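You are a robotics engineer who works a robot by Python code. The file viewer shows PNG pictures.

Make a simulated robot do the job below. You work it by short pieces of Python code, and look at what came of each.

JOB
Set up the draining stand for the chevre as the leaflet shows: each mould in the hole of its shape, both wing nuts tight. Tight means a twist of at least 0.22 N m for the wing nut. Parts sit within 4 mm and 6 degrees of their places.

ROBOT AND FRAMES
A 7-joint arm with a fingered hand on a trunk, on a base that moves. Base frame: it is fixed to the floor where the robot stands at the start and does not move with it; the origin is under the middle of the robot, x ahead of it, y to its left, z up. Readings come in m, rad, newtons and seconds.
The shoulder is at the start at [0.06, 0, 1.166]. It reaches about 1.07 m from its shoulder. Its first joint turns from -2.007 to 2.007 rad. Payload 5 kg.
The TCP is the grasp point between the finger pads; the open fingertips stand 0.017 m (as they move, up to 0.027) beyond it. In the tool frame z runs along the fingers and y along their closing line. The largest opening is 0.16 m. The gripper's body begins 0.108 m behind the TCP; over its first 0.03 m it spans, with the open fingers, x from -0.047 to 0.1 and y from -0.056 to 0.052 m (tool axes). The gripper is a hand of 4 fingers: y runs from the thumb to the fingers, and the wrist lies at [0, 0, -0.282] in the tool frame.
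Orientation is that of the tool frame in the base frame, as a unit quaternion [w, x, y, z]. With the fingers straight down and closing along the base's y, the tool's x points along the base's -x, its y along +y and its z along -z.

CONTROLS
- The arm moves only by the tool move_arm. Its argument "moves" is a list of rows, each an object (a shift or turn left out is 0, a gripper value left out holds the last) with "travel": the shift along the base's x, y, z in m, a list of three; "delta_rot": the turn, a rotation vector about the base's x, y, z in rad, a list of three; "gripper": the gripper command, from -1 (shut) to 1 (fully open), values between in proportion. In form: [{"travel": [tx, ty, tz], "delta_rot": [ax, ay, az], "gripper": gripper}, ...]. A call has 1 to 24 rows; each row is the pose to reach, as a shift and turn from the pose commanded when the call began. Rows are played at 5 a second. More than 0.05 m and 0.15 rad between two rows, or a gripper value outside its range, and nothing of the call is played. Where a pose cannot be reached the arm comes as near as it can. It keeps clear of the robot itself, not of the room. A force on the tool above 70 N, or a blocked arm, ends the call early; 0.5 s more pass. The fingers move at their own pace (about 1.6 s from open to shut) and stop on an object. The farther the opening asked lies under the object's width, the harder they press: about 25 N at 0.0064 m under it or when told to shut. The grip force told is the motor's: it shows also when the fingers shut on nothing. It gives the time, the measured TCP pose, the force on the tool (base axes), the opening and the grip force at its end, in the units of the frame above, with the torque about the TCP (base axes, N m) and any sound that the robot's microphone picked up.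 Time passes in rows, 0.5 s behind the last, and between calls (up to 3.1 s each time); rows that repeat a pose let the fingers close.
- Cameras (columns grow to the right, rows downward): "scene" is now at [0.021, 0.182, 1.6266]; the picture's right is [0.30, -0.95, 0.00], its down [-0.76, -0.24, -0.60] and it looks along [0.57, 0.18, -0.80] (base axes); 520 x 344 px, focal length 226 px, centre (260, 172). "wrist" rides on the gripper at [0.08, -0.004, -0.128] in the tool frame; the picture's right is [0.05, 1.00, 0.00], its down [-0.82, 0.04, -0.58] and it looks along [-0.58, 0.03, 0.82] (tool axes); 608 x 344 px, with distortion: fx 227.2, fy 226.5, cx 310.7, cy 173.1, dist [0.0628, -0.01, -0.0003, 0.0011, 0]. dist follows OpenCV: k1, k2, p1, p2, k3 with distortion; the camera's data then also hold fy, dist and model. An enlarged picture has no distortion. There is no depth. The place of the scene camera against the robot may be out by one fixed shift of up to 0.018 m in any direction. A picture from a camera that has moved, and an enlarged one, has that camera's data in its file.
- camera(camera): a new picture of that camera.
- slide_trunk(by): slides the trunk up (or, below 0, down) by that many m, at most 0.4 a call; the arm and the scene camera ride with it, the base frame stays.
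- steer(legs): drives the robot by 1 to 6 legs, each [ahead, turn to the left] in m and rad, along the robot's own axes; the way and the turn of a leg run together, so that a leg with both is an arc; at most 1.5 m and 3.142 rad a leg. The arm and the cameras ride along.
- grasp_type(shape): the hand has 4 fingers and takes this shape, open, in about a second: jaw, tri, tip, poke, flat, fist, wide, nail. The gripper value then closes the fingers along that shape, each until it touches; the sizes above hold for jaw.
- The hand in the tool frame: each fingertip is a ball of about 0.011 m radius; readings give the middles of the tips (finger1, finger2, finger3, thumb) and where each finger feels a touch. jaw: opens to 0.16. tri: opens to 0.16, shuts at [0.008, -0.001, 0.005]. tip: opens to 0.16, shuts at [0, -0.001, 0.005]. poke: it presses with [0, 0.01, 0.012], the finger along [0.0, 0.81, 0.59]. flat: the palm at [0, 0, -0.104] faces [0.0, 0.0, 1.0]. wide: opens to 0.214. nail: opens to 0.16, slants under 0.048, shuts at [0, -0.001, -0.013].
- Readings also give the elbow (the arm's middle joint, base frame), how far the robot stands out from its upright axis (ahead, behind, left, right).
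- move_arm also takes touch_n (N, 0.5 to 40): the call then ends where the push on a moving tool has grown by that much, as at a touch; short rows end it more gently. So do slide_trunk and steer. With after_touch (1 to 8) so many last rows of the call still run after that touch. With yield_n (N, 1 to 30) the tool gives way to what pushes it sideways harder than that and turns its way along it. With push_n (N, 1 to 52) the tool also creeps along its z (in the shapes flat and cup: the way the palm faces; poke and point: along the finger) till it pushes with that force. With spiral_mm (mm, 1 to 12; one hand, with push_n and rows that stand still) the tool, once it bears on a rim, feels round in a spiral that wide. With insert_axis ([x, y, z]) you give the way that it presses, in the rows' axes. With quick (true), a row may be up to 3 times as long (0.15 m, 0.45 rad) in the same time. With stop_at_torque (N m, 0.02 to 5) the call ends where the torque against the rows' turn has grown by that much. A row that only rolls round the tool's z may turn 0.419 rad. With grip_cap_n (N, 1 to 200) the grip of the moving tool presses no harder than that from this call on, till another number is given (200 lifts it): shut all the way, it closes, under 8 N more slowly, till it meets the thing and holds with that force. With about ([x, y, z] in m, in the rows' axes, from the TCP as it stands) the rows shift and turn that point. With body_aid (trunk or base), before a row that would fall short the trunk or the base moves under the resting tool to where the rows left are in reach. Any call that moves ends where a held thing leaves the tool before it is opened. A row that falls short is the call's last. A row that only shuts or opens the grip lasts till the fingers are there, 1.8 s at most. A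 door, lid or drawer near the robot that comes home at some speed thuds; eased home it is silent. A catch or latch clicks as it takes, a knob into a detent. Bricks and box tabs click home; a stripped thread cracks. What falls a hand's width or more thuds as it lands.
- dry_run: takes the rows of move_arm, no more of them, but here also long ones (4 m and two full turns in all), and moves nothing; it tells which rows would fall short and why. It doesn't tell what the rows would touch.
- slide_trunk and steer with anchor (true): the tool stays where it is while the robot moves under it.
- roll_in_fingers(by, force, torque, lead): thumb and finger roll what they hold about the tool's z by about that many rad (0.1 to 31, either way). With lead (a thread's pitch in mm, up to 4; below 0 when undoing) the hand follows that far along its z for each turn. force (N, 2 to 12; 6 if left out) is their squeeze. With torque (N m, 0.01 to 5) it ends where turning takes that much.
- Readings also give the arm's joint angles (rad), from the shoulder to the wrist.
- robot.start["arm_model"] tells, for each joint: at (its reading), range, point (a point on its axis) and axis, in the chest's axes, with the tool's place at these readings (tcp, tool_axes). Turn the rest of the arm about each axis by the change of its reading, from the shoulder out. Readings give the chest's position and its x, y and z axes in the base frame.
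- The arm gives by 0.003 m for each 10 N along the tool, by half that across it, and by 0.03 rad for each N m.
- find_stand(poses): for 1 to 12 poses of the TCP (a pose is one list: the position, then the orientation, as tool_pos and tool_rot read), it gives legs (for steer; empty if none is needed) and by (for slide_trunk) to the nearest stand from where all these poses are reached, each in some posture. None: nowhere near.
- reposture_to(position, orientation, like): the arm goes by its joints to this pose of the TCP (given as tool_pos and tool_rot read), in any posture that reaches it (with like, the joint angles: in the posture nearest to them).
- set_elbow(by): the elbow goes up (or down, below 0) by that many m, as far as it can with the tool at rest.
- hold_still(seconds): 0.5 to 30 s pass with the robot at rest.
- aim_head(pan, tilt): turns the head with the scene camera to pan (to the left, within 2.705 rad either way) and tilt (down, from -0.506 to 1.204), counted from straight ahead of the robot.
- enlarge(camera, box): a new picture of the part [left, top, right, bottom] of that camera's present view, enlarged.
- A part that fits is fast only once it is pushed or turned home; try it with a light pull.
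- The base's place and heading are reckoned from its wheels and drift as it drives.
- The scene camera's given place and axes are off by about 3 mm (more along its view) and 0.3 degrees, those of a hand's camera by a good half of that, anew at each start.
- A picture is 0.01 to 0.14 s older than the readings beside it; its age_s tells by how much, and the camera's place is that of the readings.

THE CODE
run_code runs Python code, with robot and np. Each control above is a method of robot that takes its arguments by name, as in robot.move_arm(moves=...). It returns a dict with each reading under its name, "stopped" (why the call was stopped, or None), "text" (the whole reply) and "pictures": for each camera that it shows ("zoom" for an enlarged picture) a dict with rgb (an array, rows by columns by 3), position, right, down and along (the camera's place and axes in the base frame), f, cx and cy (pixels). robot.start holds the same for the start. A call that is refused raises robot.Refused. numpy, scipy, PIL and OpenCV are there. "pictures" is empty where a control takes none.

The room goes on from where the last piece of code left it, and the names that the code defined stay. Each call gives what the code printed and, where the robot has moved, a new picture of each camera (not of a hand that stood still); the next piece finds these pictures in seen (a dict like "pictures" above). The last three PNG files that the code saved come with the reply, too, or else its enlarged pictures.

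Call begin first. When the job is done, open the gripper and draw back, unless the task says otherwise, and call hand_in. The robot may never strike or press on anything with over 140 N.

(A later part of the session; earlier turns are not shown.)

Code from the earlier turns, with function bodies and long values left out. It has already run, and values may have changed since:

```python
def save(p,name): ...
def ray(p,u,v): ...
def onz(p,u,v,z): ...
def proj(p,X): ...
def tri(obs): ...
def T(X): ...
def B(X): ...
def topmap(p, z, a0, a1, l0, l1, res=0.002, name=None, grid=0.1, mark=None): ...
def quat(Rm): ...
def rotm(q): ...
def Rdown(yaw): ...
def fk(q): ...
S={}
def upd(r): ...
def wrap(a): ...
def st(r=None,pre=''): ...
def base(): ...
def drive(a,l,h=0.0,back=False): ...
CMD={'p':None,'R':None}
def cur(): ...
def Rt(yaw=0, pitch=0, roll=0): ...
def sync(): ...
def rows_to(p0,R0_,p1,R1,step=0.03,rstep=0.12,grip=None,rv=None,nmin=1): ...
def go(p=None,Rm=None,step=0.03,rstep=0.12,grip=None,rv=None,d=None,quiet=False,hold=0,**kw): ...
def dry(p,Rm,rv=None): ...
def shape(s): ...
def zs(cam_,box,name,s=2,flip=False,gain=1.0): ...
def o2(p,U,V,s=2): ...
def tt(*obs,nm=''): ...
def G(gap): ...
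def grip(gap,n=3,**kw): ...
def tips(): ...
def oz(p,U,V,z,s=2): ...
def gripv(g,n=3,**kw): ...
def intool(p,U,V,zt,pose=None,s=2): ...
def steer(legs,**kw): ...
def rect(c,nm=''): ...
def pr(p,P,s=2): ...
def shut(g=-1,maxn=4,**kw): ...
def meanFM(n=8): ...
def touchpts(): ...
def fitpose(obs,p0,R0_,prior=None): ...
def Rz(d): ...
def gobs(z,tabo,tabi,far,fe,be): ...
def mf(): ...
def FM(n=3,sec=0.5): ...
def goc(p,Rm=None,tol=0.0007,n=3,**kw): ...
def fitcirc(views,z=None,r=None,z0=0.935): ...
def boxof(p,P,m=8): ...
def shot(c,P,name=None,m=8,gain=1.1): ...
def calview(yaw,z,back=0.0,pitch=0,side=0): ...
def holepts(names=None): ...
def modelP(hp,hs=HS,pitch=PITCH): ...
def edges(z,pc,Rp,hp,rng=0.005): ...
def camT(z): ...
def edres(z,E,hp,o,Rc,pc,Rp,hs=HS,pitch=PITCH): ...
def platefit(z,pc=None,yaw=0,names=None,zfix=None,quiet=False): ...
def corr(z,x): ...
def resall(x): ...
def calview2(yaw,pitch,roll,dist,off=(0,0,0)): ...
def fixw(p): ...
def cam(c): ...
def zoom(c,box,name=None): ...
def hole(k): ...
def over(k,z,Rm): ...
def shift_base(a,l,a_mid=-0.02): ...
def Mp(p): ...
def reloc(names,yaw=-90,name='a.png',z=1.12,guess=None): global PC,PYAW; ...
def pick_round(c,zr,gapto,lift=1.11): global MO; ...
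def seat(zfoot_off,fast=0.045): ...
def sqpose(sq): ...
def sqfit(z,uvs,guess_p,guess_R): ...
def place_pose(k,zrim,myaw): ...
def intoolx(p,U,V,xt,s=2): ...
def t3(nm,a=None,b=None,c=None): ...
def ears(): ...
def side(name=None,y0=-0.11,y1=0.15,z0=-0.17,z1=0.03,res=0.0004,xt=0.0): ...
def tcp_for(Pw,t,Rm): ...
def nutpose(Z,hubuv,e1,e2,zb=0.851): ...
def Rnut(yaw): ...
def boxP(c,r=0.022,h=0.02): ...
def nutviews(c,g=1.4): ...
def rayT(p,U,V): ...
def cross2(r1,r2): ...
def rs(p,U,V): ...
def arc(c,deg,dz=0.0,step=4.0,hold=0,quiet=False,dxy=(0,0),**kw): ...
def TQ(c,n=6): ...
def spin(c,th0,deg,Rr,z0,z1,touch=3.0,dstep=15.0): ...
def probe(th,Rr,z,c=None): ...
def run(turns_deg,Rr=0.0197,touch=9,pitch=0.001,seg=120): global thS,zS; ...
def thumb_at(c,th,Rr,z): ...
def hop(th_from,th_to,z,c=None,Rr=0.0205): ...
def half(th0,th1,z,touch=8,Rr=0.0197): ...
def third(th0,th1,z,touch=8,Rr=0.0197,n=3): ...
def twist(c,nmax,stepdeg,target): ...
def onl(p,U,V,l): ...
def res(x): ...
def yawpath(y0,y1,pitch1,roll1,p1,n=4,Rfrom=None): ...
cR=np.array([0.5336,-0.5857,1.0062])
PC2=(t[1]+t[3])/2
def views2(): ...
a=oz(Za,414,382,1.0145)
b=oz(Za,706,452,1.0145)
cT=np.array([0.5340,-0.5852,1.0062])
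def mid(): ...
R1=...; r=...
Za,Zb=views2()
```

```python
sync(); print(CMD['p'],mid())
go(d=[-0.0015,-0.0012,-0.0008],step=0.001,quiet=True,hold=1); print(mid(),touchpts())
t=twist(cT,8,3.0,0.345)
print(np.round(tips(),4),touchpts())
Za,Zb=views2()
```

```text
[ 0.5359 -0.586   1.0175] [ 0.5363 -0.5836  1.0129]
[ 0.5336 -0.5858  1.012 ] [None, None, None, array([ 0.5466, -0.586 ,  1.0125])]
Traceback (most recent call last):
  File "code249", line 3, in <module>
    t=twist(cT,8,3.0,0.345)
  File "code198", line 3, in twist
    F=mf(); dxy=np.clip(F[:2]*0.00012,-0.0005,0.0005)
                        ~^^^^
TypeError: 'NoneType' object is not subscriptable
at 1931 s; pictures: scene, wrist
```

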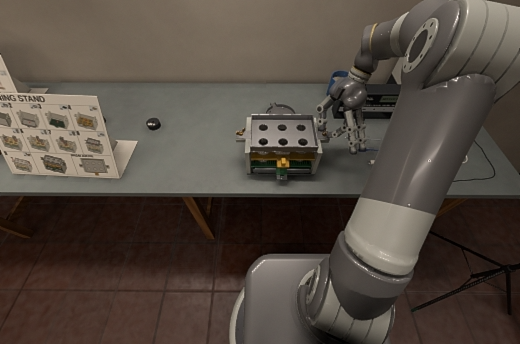

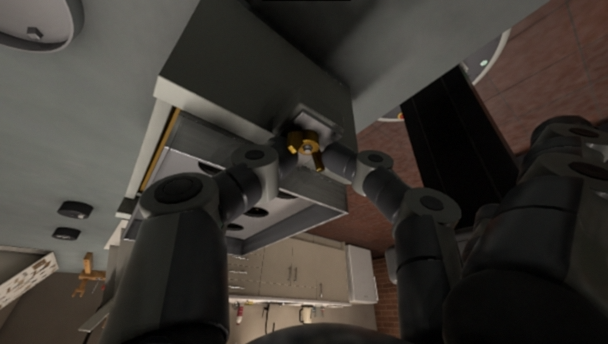

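```python
TQ(cT,3); print(touchpts())
t=twist(cT,8,3.0,0.345)
print(np.round(tips(),4),touchpts())
Za,Zb=views2()
```

```text
F [ 0.14  0.54 -0.31] M [-0.014  0.015 -0.013] torque about stud -0.013
[None, None, None, array([ 0.5463, -0.5856,  1.0125])]
F [0.31 0.77 0.26] M [ 0.01  -0.026  0.01 ] torque about stud 0.010
    line -146.8 None 0.0162 0.1 ['touch: [-, -, -, [0.0079, -0.0125, 0.0017]]']
F [0.13 2.09 0.09] M [0.003 0.008 0.026] torque about stud 0.027
    line -149.8 None 0.0152 0.0 ['touch: [-, -, -, [0.0078, -0.0137, 0.0012]]']
F [ 0.01  2.51 -0.16] M [0.008 0.014 0.096] torque about stud 0.096
    line -152.7 None 0.0159 0.0 ['touch: [-, [-0.007, 0.0125, 0.0084], -, [0.0073, -0.0151, 0.0004]]']
F [ 0.18  0.36 -0.06] M [-0.024  0.001  0.162] torque about stud 0.162
    line -155.7 None 0.0164 0.1 ['touch: [-, [-0.0055, 0.0136, 0.0086], -, [0.0081, -0.0149, -0.0011]]']
F [-0.13  0.09 -0.24] M [-0.008  0.019  0.24 ] torque about stud 0.240
    line -158.1 None 0.0151 0.0 ['touch: [-, [-0.0063, 0.013, 0.009], -, [0.0086, -0.0156, 0.0003]]']
F [-0.59  2.46  0.64] M [-0.015 -0.009  0.218] torque about stud 0.216
    line -161.5 None 0.014 0.1 ['touch: [-, [-0.0063, 0.013, 0.0091], -, [0.0082, -0.0157, -0.0002]]']
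F [1.57 0.36 0.42] M [-0.028 -0.006  0.236] torque about stud 0.238
    line -164.2 None 0.0157 0.0 ['touch: [-, [-0.0065, 0.0125, 0.0082], -, [0.0081, -0.0158, -0.0008]]']
F [-0.42 -0.21 -0.32] M [-0.023  0.016  0.248] torque about stud 0.247
    line -167.3 None 0.0143 0.0 ['touch: [-, [-0.006, 0.0134, 0.0095], -, [0.0083, -0.0137, 0.0003]]']
[[ 0.4202 -0.6464  1.0203]
 [ 0.5168 -0.5873  1.011 ]
 [ 0.4084 -0.5928  1.0448]
 [ 0.5541 -0.5802  1.0128]] [None, array([ 0.5202, -0.5811,  1.0113]), None, array([ 0.5513, -0.5901,  1.0142])]
at 1966 s; pictures: scene, wrist, a.png, b.png
```

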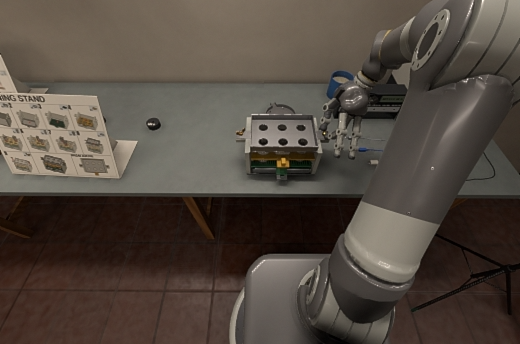

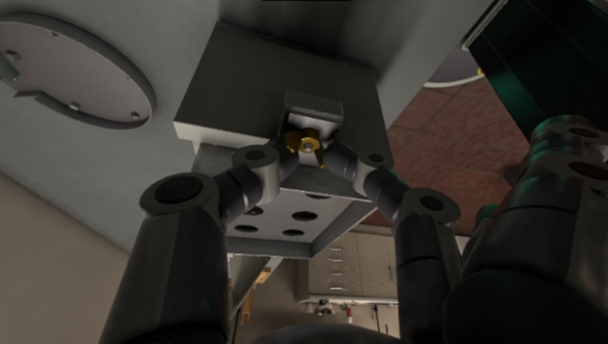

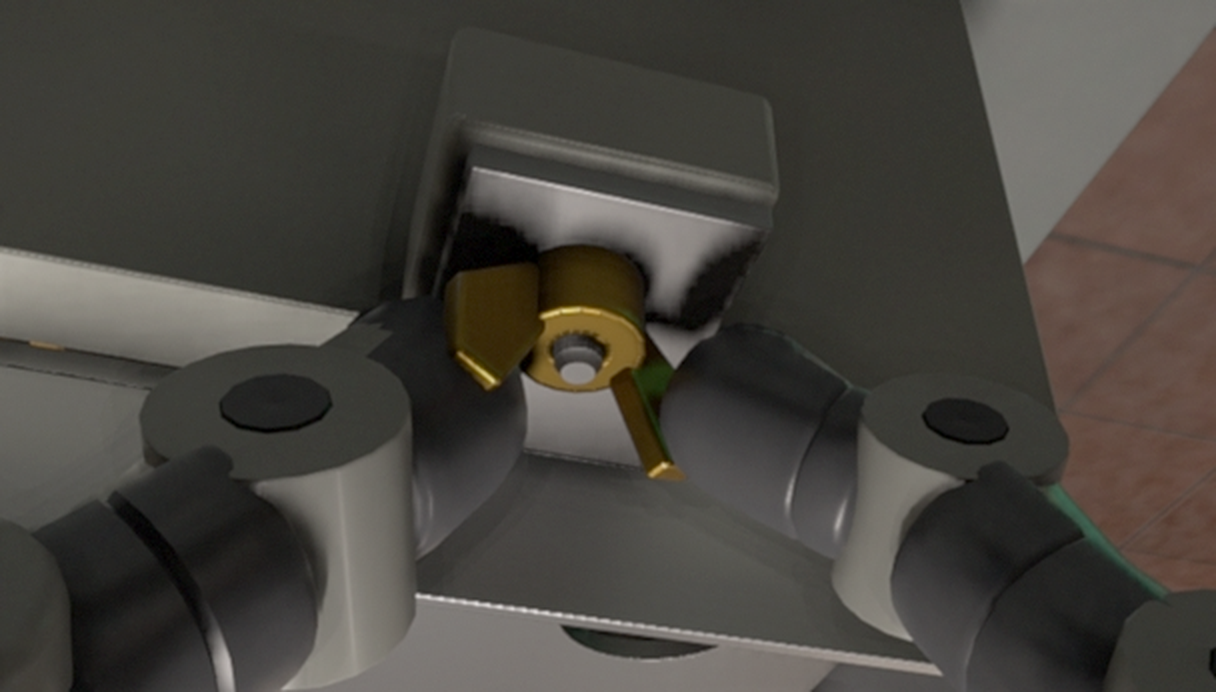

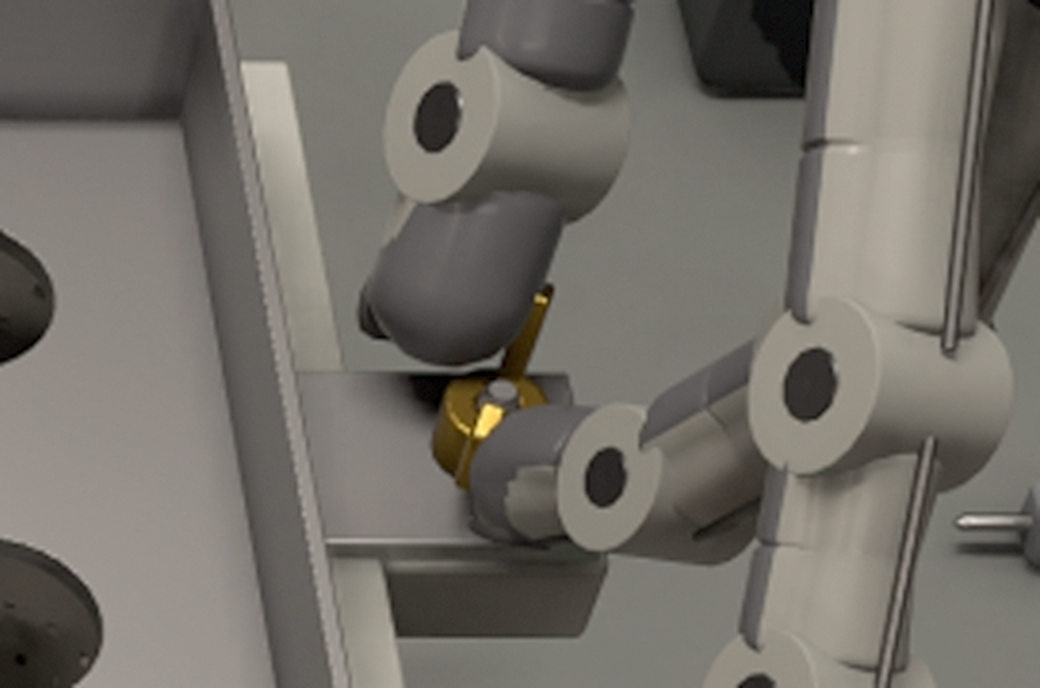

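```python
t=twist(cT,9,3.0,0.335)
print(np.round(tips(),4),touchpts(),S['joint angles'])
Za,Zb=views2()
```

```text
F [-0.9   2.89 -0.07] M [-0.011  0.006  0.286] torque about stud 0.288
    line -170.4 None 0.0153 0.0 ['touch: [-, [-0.0064, 0.0124, 0.0088], -, [0.0088, -0.0157, 0.0009]]']
F [1.67 3.22 0.19] M [-0.007  0.011  0.262] torque about stud 0.259
    line -173.2 None 0.0145 0.2 ['touch: [-, [-0.0056, 0.0137, 0.0072], -, [0.0081, -0.0168, 0.0002]]']
F [ 0.25  2.41 -0.27] M [-0.006  0.028  0.284] torque about stud 0.281
    line -176.2 None 0.0157 0.0 ['touch: [-, [-0.0059, 0.0144, 0.0087], -, [0.0075, -0.0148, 0.0001]]']
F [-0.72 -0.06  0.29] M [-0.014  0.018  0.268] torque about stud 0.267
    line -179.5 None 0.0149 0.0 ['touch: [-, [-0.0057, 0.0129, 0.0091], -, [0.0084, -0.016, -0.0004]]']
F [0.54 2.3  1.49] M [0.002 0.003 0.276] torque about stud 0.273
    line 177.7 None 0.0154 0.1 ['touch: [-, [-0.006, 0.0136, 0.0078], -, [0.0081, -0.0157, 0.0001]]']
F [-0.72 -0.17 -1.55] M [-0.028  0.019  0.304] torque about stud 0.304
    line 174.7 None 0.0134 0.1 ['touch: [-, [-0.0059, 0.0132, 0.0085], -, [0.0088, -0.0149, -0.0005]]']
F [-0.49  0.49 -1.05] M [-0.016  0.025  0.324] torque about stud 0.323
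    line 171.7 None 0.0147 0.0 ['touch: [-, [-0.0055, 0.0131, 0.0083], -, [0.0078, -0.0158, 0.0005]]']
F [ 0.56 -0.27  1.1 ] M [-0.03   0.014  0.33 ] torque about stud 0.330
    line 168.7 None 0.0154 0.1 ['touch: [-, [-0.0061, 0.0132, 0.009], -, [0.0075, -0.0157, 0.0007]]']
F [0.38 2.19 0.9 ] M [0.017 0.035 0.332] torque about stud 0.330
    line 165.6 None 0.0144 0.0 ['touch: [-, [-0.0061, 0.0143, 0.0086], -, [0.0076, -0.0147, 0.0001]]']
[[ 0.4034 -0.5861  1.0201]
 [ 0.5149 -0.5789  1.0118]
 [ 0.4173 -0.5329  1.0445]
 [ 0.5535 -0.5892  1.0131]] [None, array([ 0.5227, -0.5739,  1.0102]), None, array([ 0.5453, -0.5962,  1.0138])] [0.34, 0.386, -0.01, 1.813, 0.11, 1.223, 2.466]
at 2003 s; pictures: scene, wrist, a.png, b.png
```

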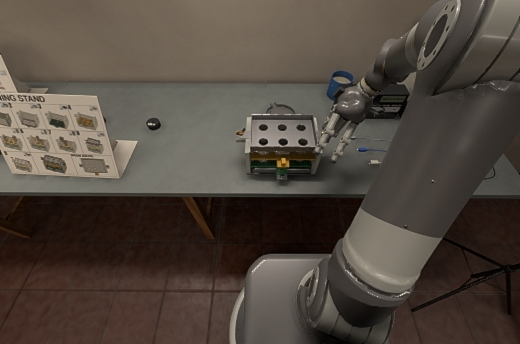

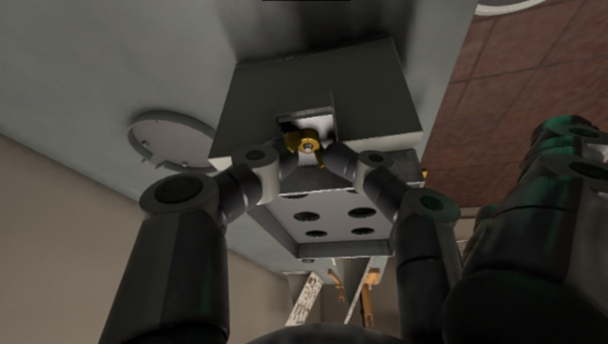

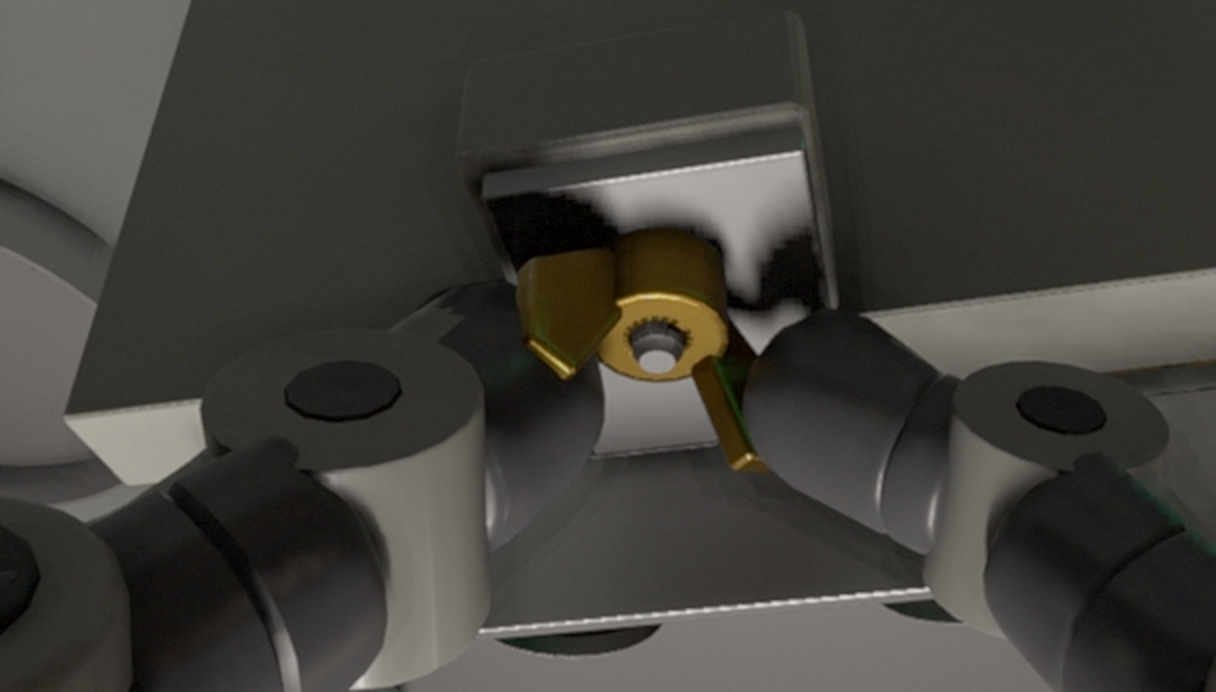

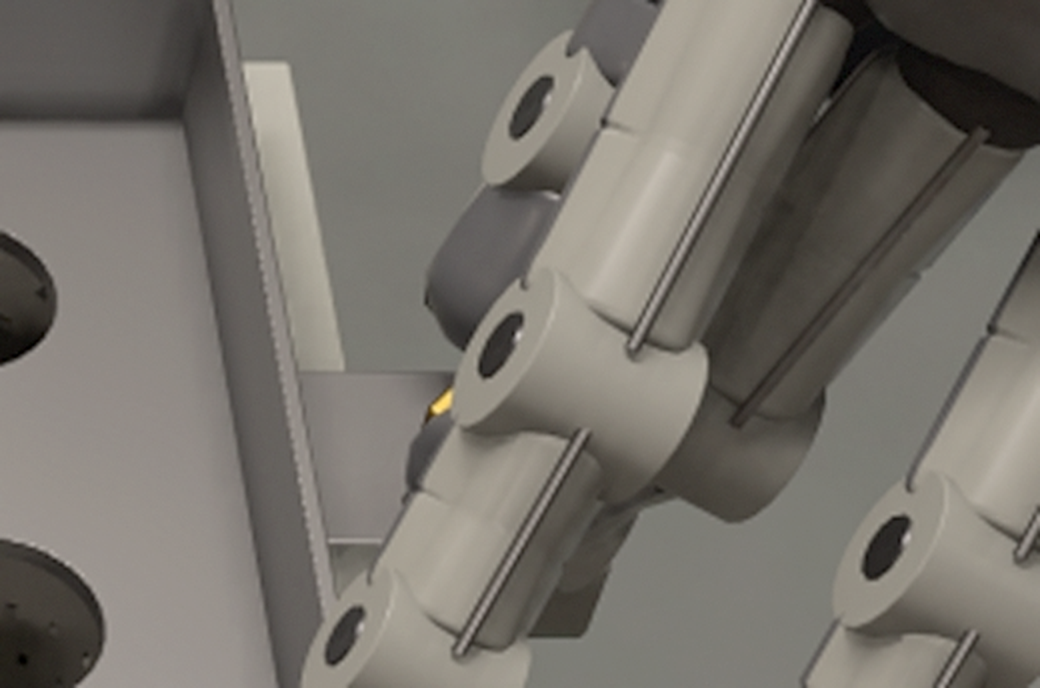

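```python
t=twist(cT,2,2.5,0.35)
r=arc(cT,9,step=1.5,hold=1); 
if r['stopped']: r=arc(cT,5,step=1.5,hold=1)
TQ(cT,3)
grip(0.024,n=3)
r=go(d=[0,-0.002,0.03],step=0.003,touch_n=3)
if not r['stopped']: r=go(d=[0,-0.01,0.04],step=0.01,touch_n=4,hold=1)
Za,Zb=nutviews(cR)
```

```text
F [-0.14  0.31  0.39] M [-0.001  0.031  0.362] torque about stud 0.362
    line 163.2 None 0.015 0.0 ['touch: [-, [-0.0063, 0.0141, 0.0079], -, [0.0081, -0.015, 0.0]]']
 t=2009 T [ 0.5323 -0.5854  1.0168] rv [ 16.3 -17.7  80.5] F [0.  0.  0.2] M [-0.01  0.01  0.09] gap 0.0142 gf 0.0 stop: None
    touch: [-, [-0.0059, 0.0104, 0.0082], -, [0.0067, -0.0122, 0.0016]] | joints allow a turn about the tool's z of: [0.698, -6.109]
F [ 1.44  0.05 -0.47] M [-0.017  0.     0.053] torque about stud 0.053
 t=2011 T [ 0.5321 -0.5853  1.0163] rv [ 16.3 -17.7  80.3] F [-0.8 -0.1  0.7] M [-0.   -0.02  0.01] gap 0.0255 gf 0.0 stop: None
    mean force: [-0.05, 0.1, -0.09] | joints allow a turn about the tool's z of: [0.698, -6.109]
   tips [[0.0302, 0.1252, -0.0138], [0.0002, 0.0229, 0.006], [-0.0299, 0.1253, -0.0159], [-0.0003, -0.0253, 0.0044]]
 t=2014 T [ 0.5327 -0.5863  1.0463] rv [ 16.3 -17.7  80.3] F [-0.1 -0.2  0.5] M [-0.    0.03  0.  ] gap 0.0255 gf 0.1 stop: None
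    joints allow a turn about the tool's z of: [0.698, -6.109]
 t=2016 T [ 0.5328 -0.5982  1.0874] rv [ 16.4 -17.9  80.4] F [-0.1  0.2 -0.1] M [-0.    0.01  0.  ] gap 0.0255 gf 0.0 stop: None
    joints allow a turn about the tool's z of: [0.698, -6.109]
at 2016 s; pictures: scene, wrist, a.png, b.png
```

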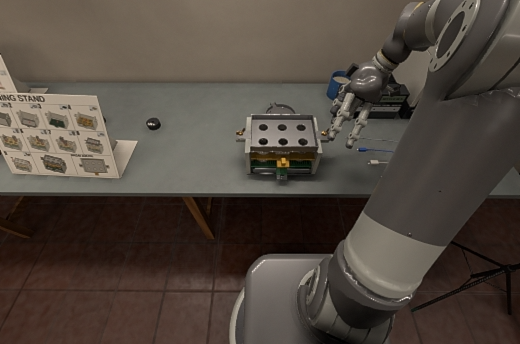

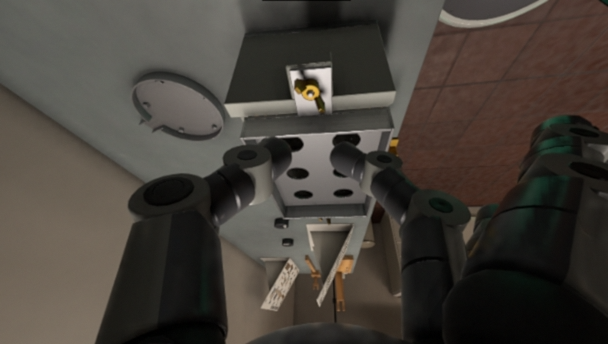

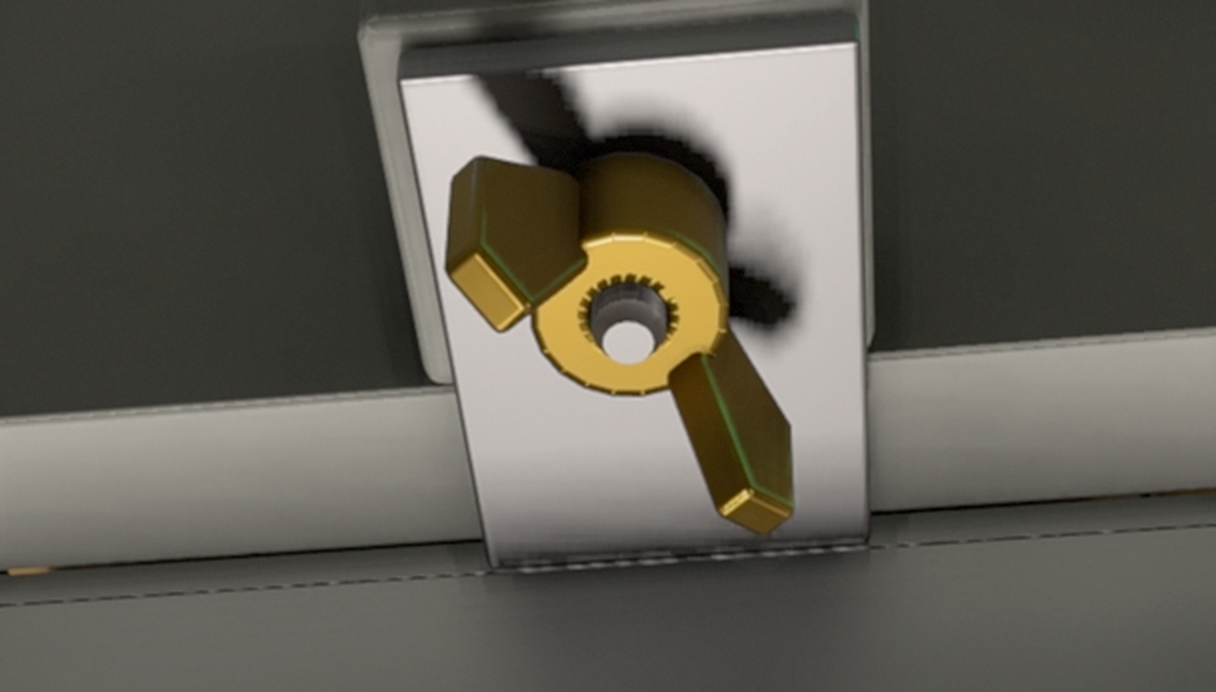

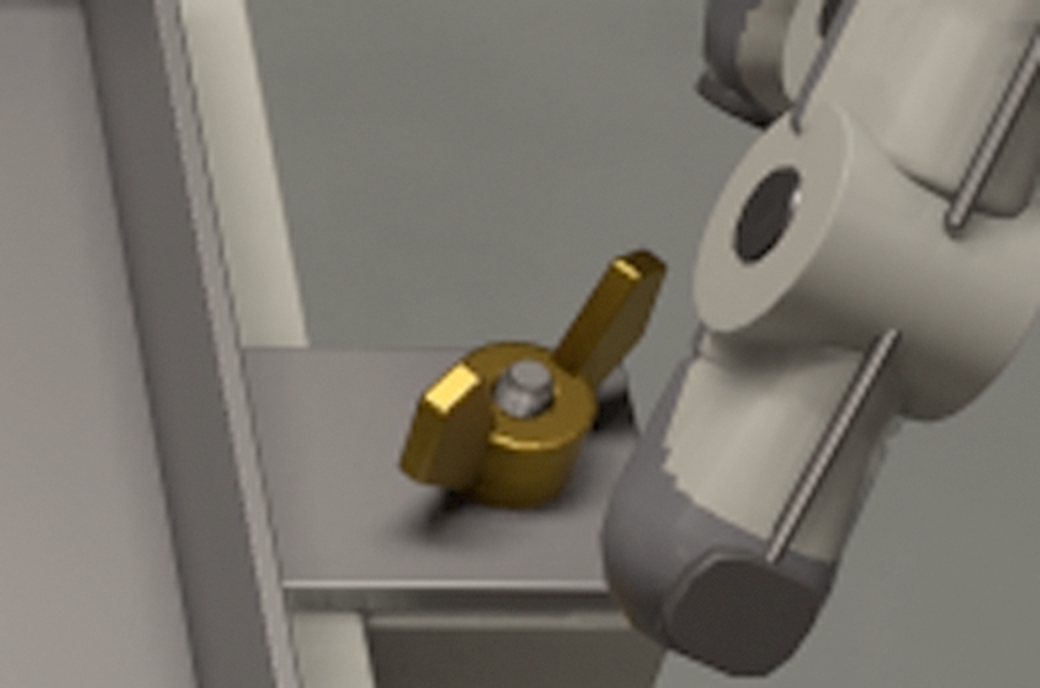

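```python
cLs=np.array([0.536,-0.2946,1.0057])
go(d=[0,0,0.07],step=0.015,quiet=True)
Zb=shot('scene',[cLs+np.array([x,y,z]) for x in(-0.025,0.025) for y in (-0.035,0.025) for z in (-0.016,0.022)],'b.png',m=0,gain=1.4)
Zc=shot('scene',[np.array([x,y,z]) for x in(0.40,0.64) for y in (-0.62,-0.26) for z in (0.85,1.03)],'c.png',m=2,gain=1.4)
print(S['joint angles'])
```

```text
[0.372, 0.293, 0.009, 1.562, -0.127, 1.67, 2.34]
at 2017 s; pictures: scene, wrist, b.png, c.png
```

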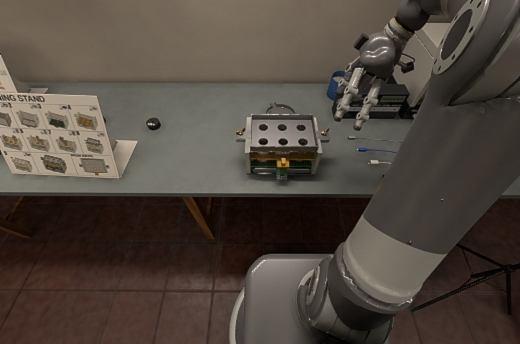

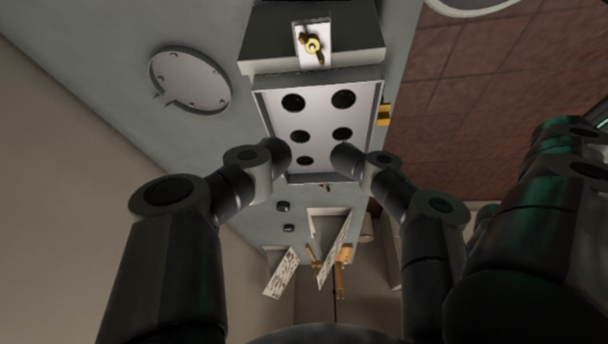

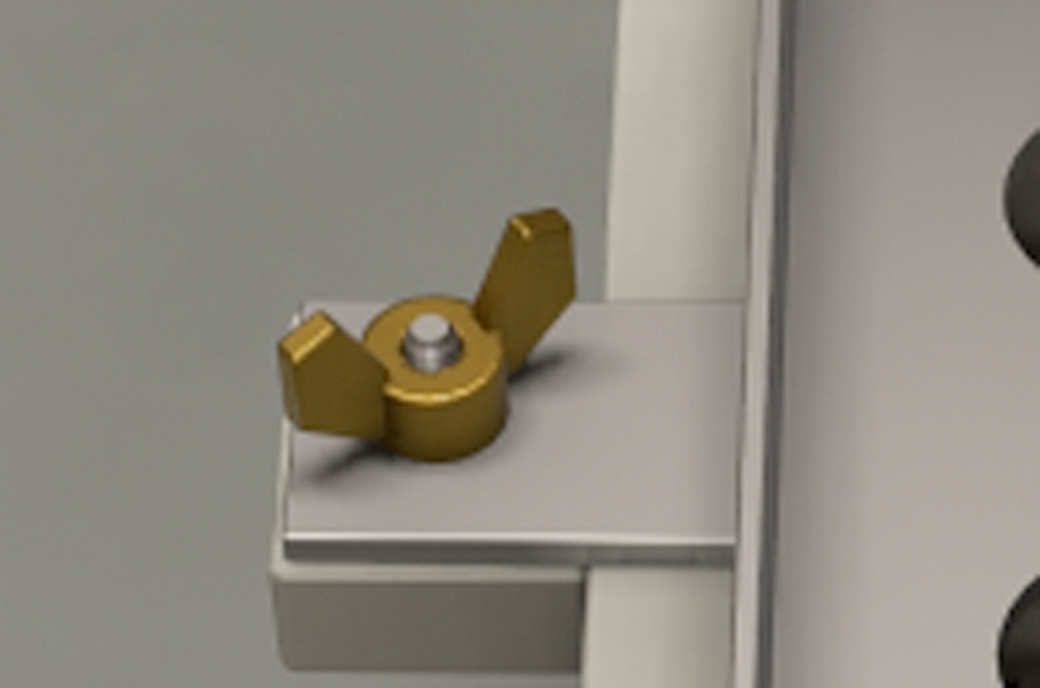

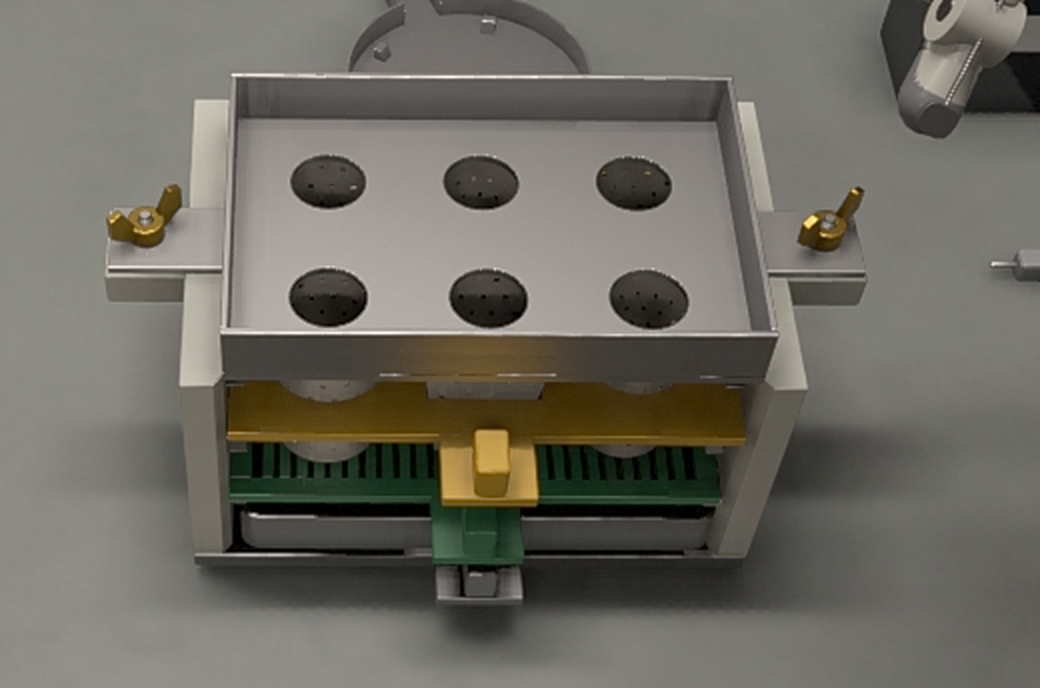

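```python
a=oz(Zb,524,222,1.0145); b=oz(Zb,294,352,1.0145); print((a+b)/2,np.linalg.norm(a-b),np.degrees(np.arctan2(*(a-b)[[1,0]])))
r=go([0.535,-0.50,1.16],Rt(-186,0,0),step=0.01,rstep=0.1,touch_n=8)
R1=Rt(-95,20,2)
if not r['stopped']:
    r=go(np.array([cLs[0],cLs[1],1.15])-R1@PC2,R1,step=0.015,rstep=0.1,touch_n=8)
print(S['joint angles'])
if not r['stopped'] and 'out of reach' not in r['text']:
    r=go(np.array([cLs[0],cLs[1],1.04])-R1@PC2,R1,step=0.005,touch_n=3,hold=2)
upd(robot.hold_still(seconds=0.5)); print(np.round(tips(),4),mid())
def views3():
    Za=shot('wrist',[cLs+np.array([x,y,z]) for x in(-0.03,0.03) for y in (-0.04,0.03) for z in (-0.014,0.02)],'a.png',m=1,gain=1.4)
    Zb=shot('scene',[cLs+np.array([x,y,z]) for x in(-0.04,0.04) for y in (-0.05,0.04) for z in (-0.014,0.04)],'b.png',m=1,gain=1.4)
    return Za,Zb
Za,Zb=views3()
```

```text
[ 0.5407 -0.2845  1.0145] 0.031070064647726277 -50.940124233270176
 t=2022 T [ 0.5348 -0.4998  1.1599] rv [  0.2  -0.1 174.1] F [0.5 0.1 1.2] M [0.   0.02 0.  ] gap 0.0255 gf 0.1 stop: None
    joints allow a turn about the tool's z of: [1.745, -4.538]
 t=2030 T [ 0.5356 -0.2925  1.1562] rv [-15.  -16.7 -93.7] F [-0.4  0.1  0.3] M [ 0.    0.04 -0.01] gap 0.0255 gf 0.0 stop: None
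    joints allow a turn about the tool's z of: [2.967, -3.142]
[-0.199, 0.517, 0.524, 1.302, -1.168, 1.977, 0.166]
 t=2035 T [ 0.5351 -0.2934  1.0467] rv [-15.  -16.7 -93.8] F [-0.  -0.9  0. ] M [-0.01 -0.04  0.  ] gap 0.0255 gf 0.1 stop: None
    mean force: [-0.08, 0.07, -0.42] | joints allow a turn about the tool's z of: [2.618, -3.491]
[[ 0.6623 -0.2703  1.0537]
 [ 0.5579 -0.2971  1.0419]
 [ 0.6573 -0.3259  1.0761]
 [ 0.5099 -0.2932  1.0419]] [ 0.5339 -0.2951  1.0419]
at 2036 s; pictures: scene, wrist, a.png, b.png
```

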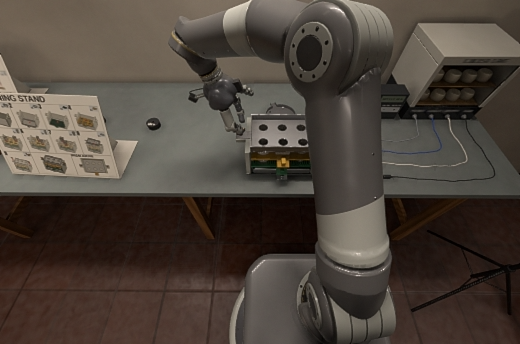

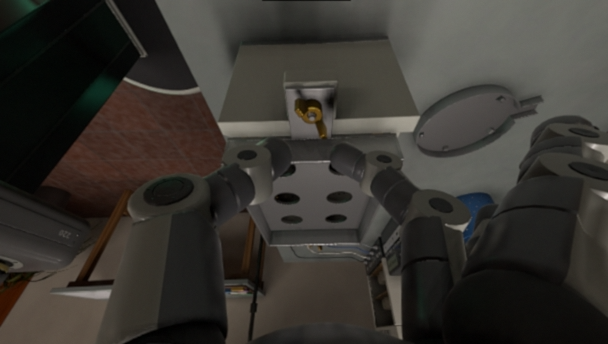

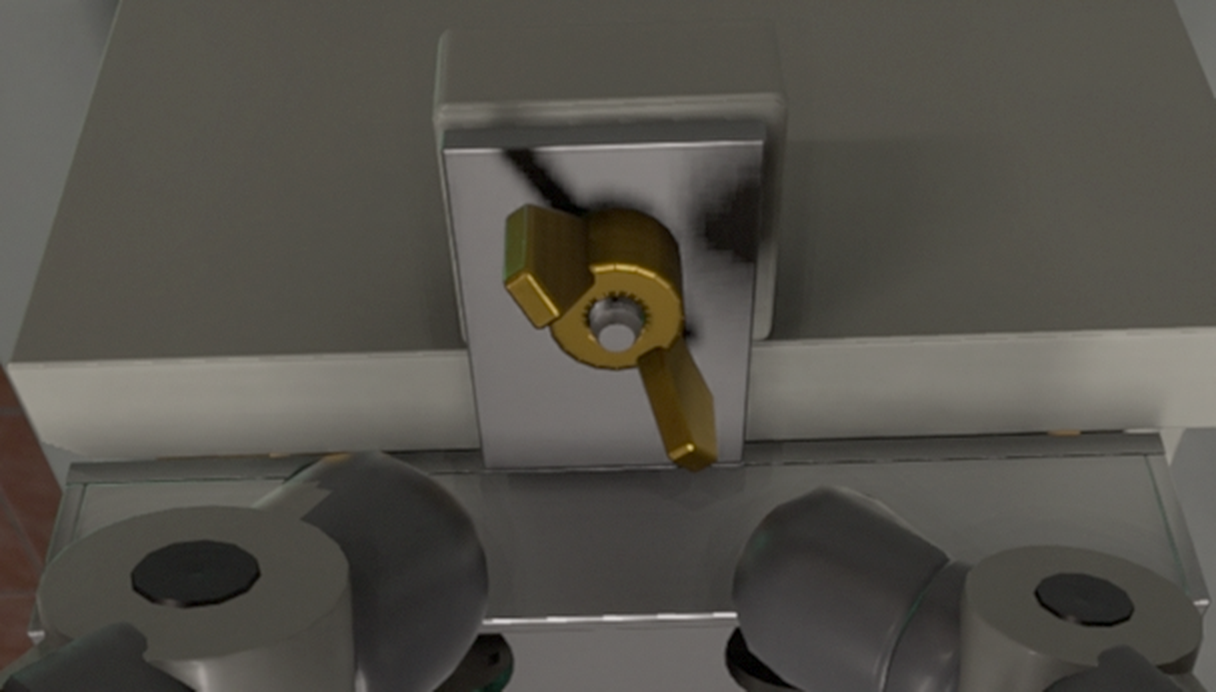

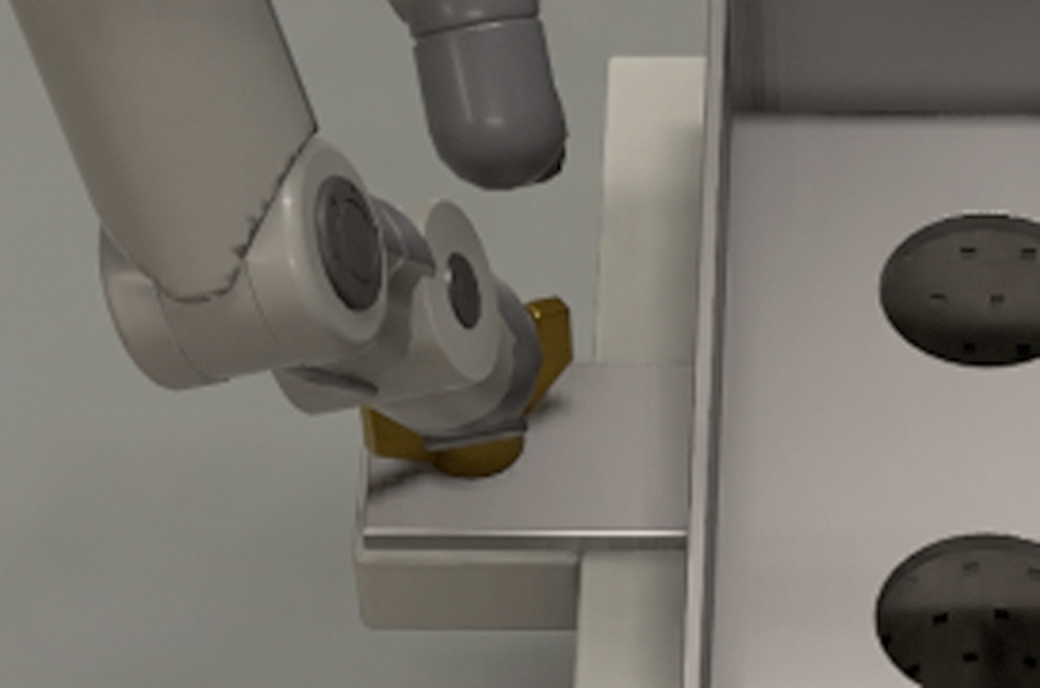

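```python
s1=oz(Za,617,337,1.0057); s2=oz(Za,617,316,1.0033); print(s1,s2)
a=oz(Za,517,277,1.0140); b=oz(Za,684,452,1.0140); print((a+b)/2,np.linalg.norm(a-b),np.degrees(np.arctan2(*(b-a)[[1,0]])))
cT=(s1+s2)/2; m_=mid(); d=np.array([cT[0]-m_[0],cT[1]-m_[1],0]); print(d)
go(d=d,step=0.001,quiet=True)
r=go(d=[0,0,1.0125-m_[2]],step=0.002,touch_n=2.0,hold=2)
upd(robot.hold_still(seconds=0.5)); print(np.round(tips(),4),mid(),touchpts())
Za,Zb=views3()
```

```text
[ 0.5361 -0.2947  1.0057] [ 0.5362 -0.2937  1.0033]
[ 0.5348 -0.292   1.014 ] 0.0315937357799886 -56.47896508255305
[0.0022 0.0009 0.    ]
 t=2040 T [ 0.5385 -0.292   1.0159] rv [-15.  -16.7 -93.8] F [ 0.7 -0.3 -1. ] M [ 0.02 -0.01 -0.02] gap 0.0255 gf 0.1 stop: None
    mean force: [0.0, -0.09, -0.21] | joints allow a turn about the tool's z of: [2.618, -3.491]
[[ 0.6657 -0.2689  1.0229]
 [ 0.5613 -0.2957  1.0111]
 [ 0.6607 -0.3245  1.0453]
 [ 0.5133 -0.2918  1.0111]] [ 0.5373 -0.2937  1.0111] None
at 2041 s; pictures: scene, wrist, a.png, b.png
```

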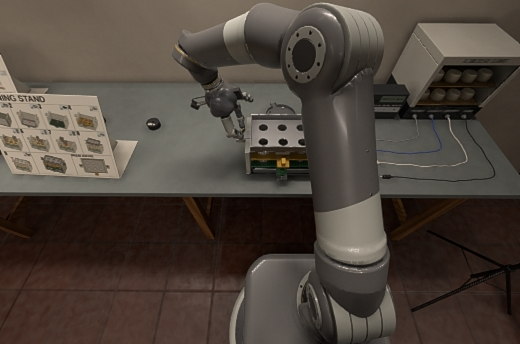

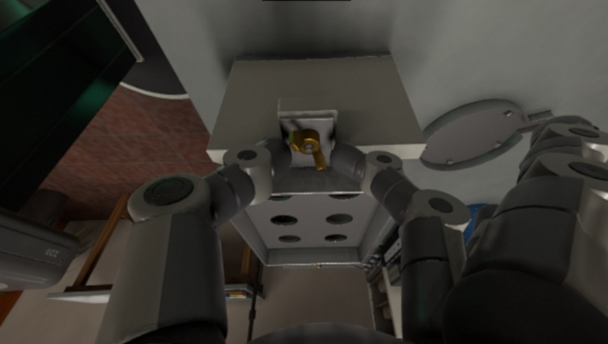

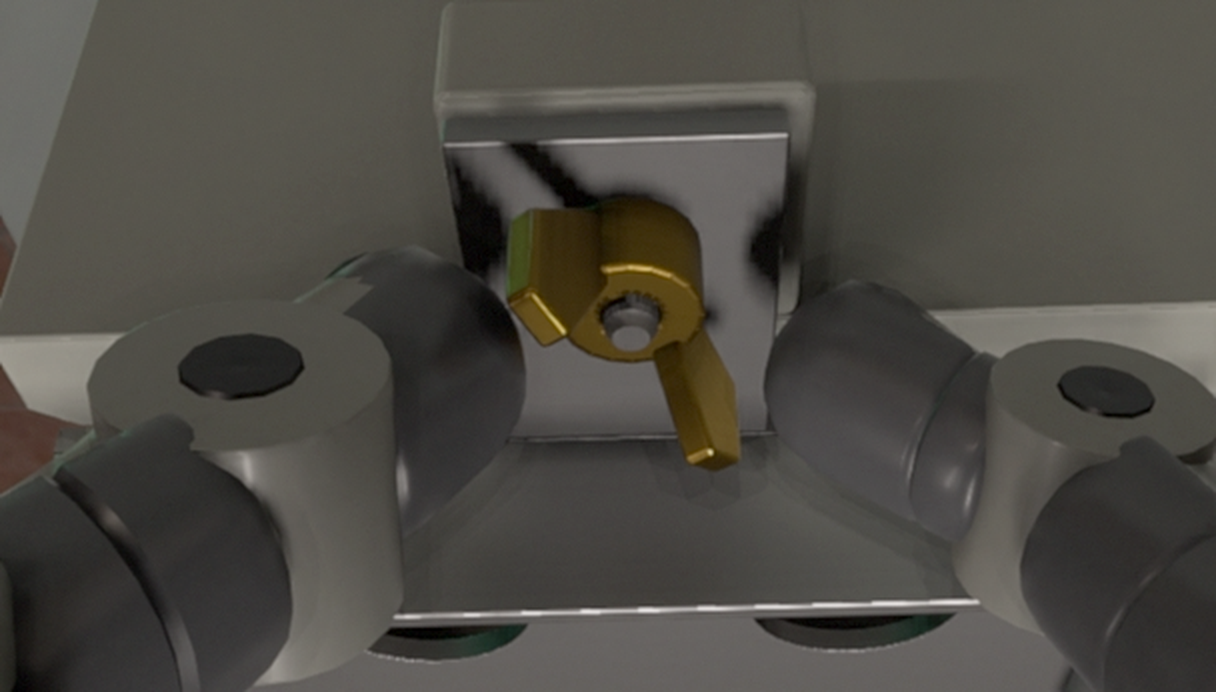

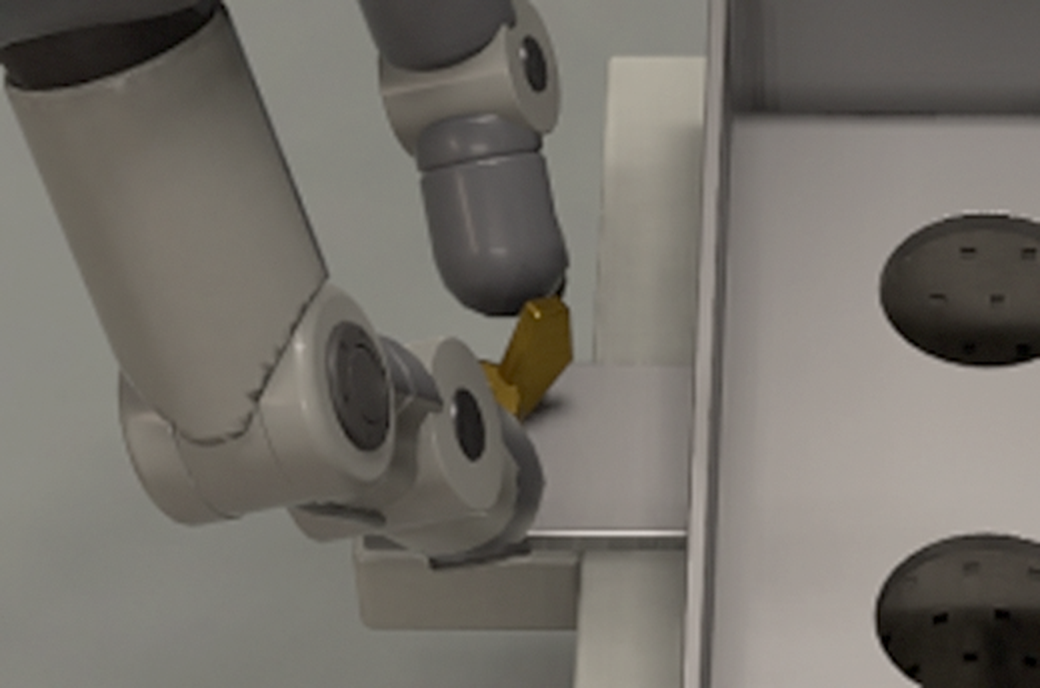

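```python
go(d=[-0.001,-0.0005,0.0012],step=0.001,quiet=True)
grip(0.015,n=4); TQ(cT,3); print(mid(),touchpts())
t=twist(cT,10,2.5,0.31)
print(np.round(tips(),4),touchpts())
Za,Zb=views3()
```

```text
t=2043 T [ 0.5359 -0.2934  1.0172] rv [-15.  -16.7 -93.8] F [ 0.6  0.9 -0.4] M [ 0.   -0.03  0.01] gap 0.0144 gf 0.0 stop: None
    mean force: [0.32, 0.56, -0.14] | joints allow a turn about the tool's z of: [2.618, -3.491]
   tips [[0.03, 0.1237, -0.0143], [0.0003, 0.019, 0.0062], [-0.0298, 0.1215, -0.0112], [0.0002, -0.0202, 0.0035]]
F [ 0.29 -0.17 -0.03] M [ 0.02  -0.007 -0.013] torque about stud -0.014
[ 0.535  -0.2949  1.0121] None
F [0.45 0.3  0.13] M [-0.003 -0.008  0.02 ] torque about stud 0.020
    line -6.8 None 0.0149 0.0 []
F [0.5  0.74 0.05] M [-0.007 -0.002  0.01 ] torque about stud 0.011
    line -9.1 None 0.0154 0.0 ['touch: [-, [-0.0064, 0.011, 0.0087], -, -]']
F [ 2.18  1.61 -0.35] M [0.017 0.009 0.04 ] torque about stud 0.040
    line -11.4 None 0.0156 0.1 ['touch: [-, [-0.0059, 0.0122, 0.0081], -, -]']
F [1.71 0.72 0.21] M [ 0.004 -0.001  0.058] torque about stud 0.055
    line -14.1 None 0.0139 0.3 ['touch: [-, [-0.0067, 0.0122, 0.0079], -, [0.0084, -0.0131, 0.0007]]']
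F [ 2.22  2.34 -1.53] M [ 0.012 -0.014  0.1  ] torque about stud 0.100
    line -16.5 None 0.0133 0.0 ['touch: [-, [-0.0054, 0.0134, 0.0084], -, [0.0093, -0.0142, -0.0003]]']
F [ 1.27  1.88 -0.11] M [0.028 0.003 0.228] torque about stud 0.232
    line -18.8 None 0.0168 7.1 ['touch: [-, [-0.006, 0.0125, 0.0077], -, [0.0078, -0.0149, -0.0003]]']
F [ 0.61 -1.17  0.17] M [-0.014 -0.04   0.278] torque about stud 0.274
    line -21.2 None 0.017 9.6 ['touch: [-, [-0.0056, 0.0122, 0.008], -, [0.008, -0.015, -0.0006]]']
F [-0.09 -0.76 -0.13] M [-0.043 -0.073  0.284] torque about stud 0.282
    line -23.5 None 0.0162 5.0 ['touch: [-, [-0.0055, 0.0123, 0.008], [-0.0303, 0.0925, 0.01], [0.0077, -0.0167, 0.0001]]']
F [0.87 1.4  0.49] M [-0.079 -0.116  0.35 ] torque about stud 0.353
    line -26.0 None 0.0166 6.2 ['touch: [-, [-0.0061, 0.0129, 0.0082], [-0.03, 0.096, 0.0107], [0.007, -0.0168, 0.0003]]']
[[ 0.6387 -0.312   1.0061]
 [ 0.5533 -0.3028  1.0112]
 [ 0.6147 -0.364   1.0279]
 [ 0.5189 -0.2856  1.011 ]] [None, array([ 0.5463, -0.3067,  1.0101]), array([ 0.6109, -0.3631,  1.0194]), array([ 0.5273, -0.2798,  1.0131])]
at 2085 s; pictures: scene, wrist, a.png, b.png
```

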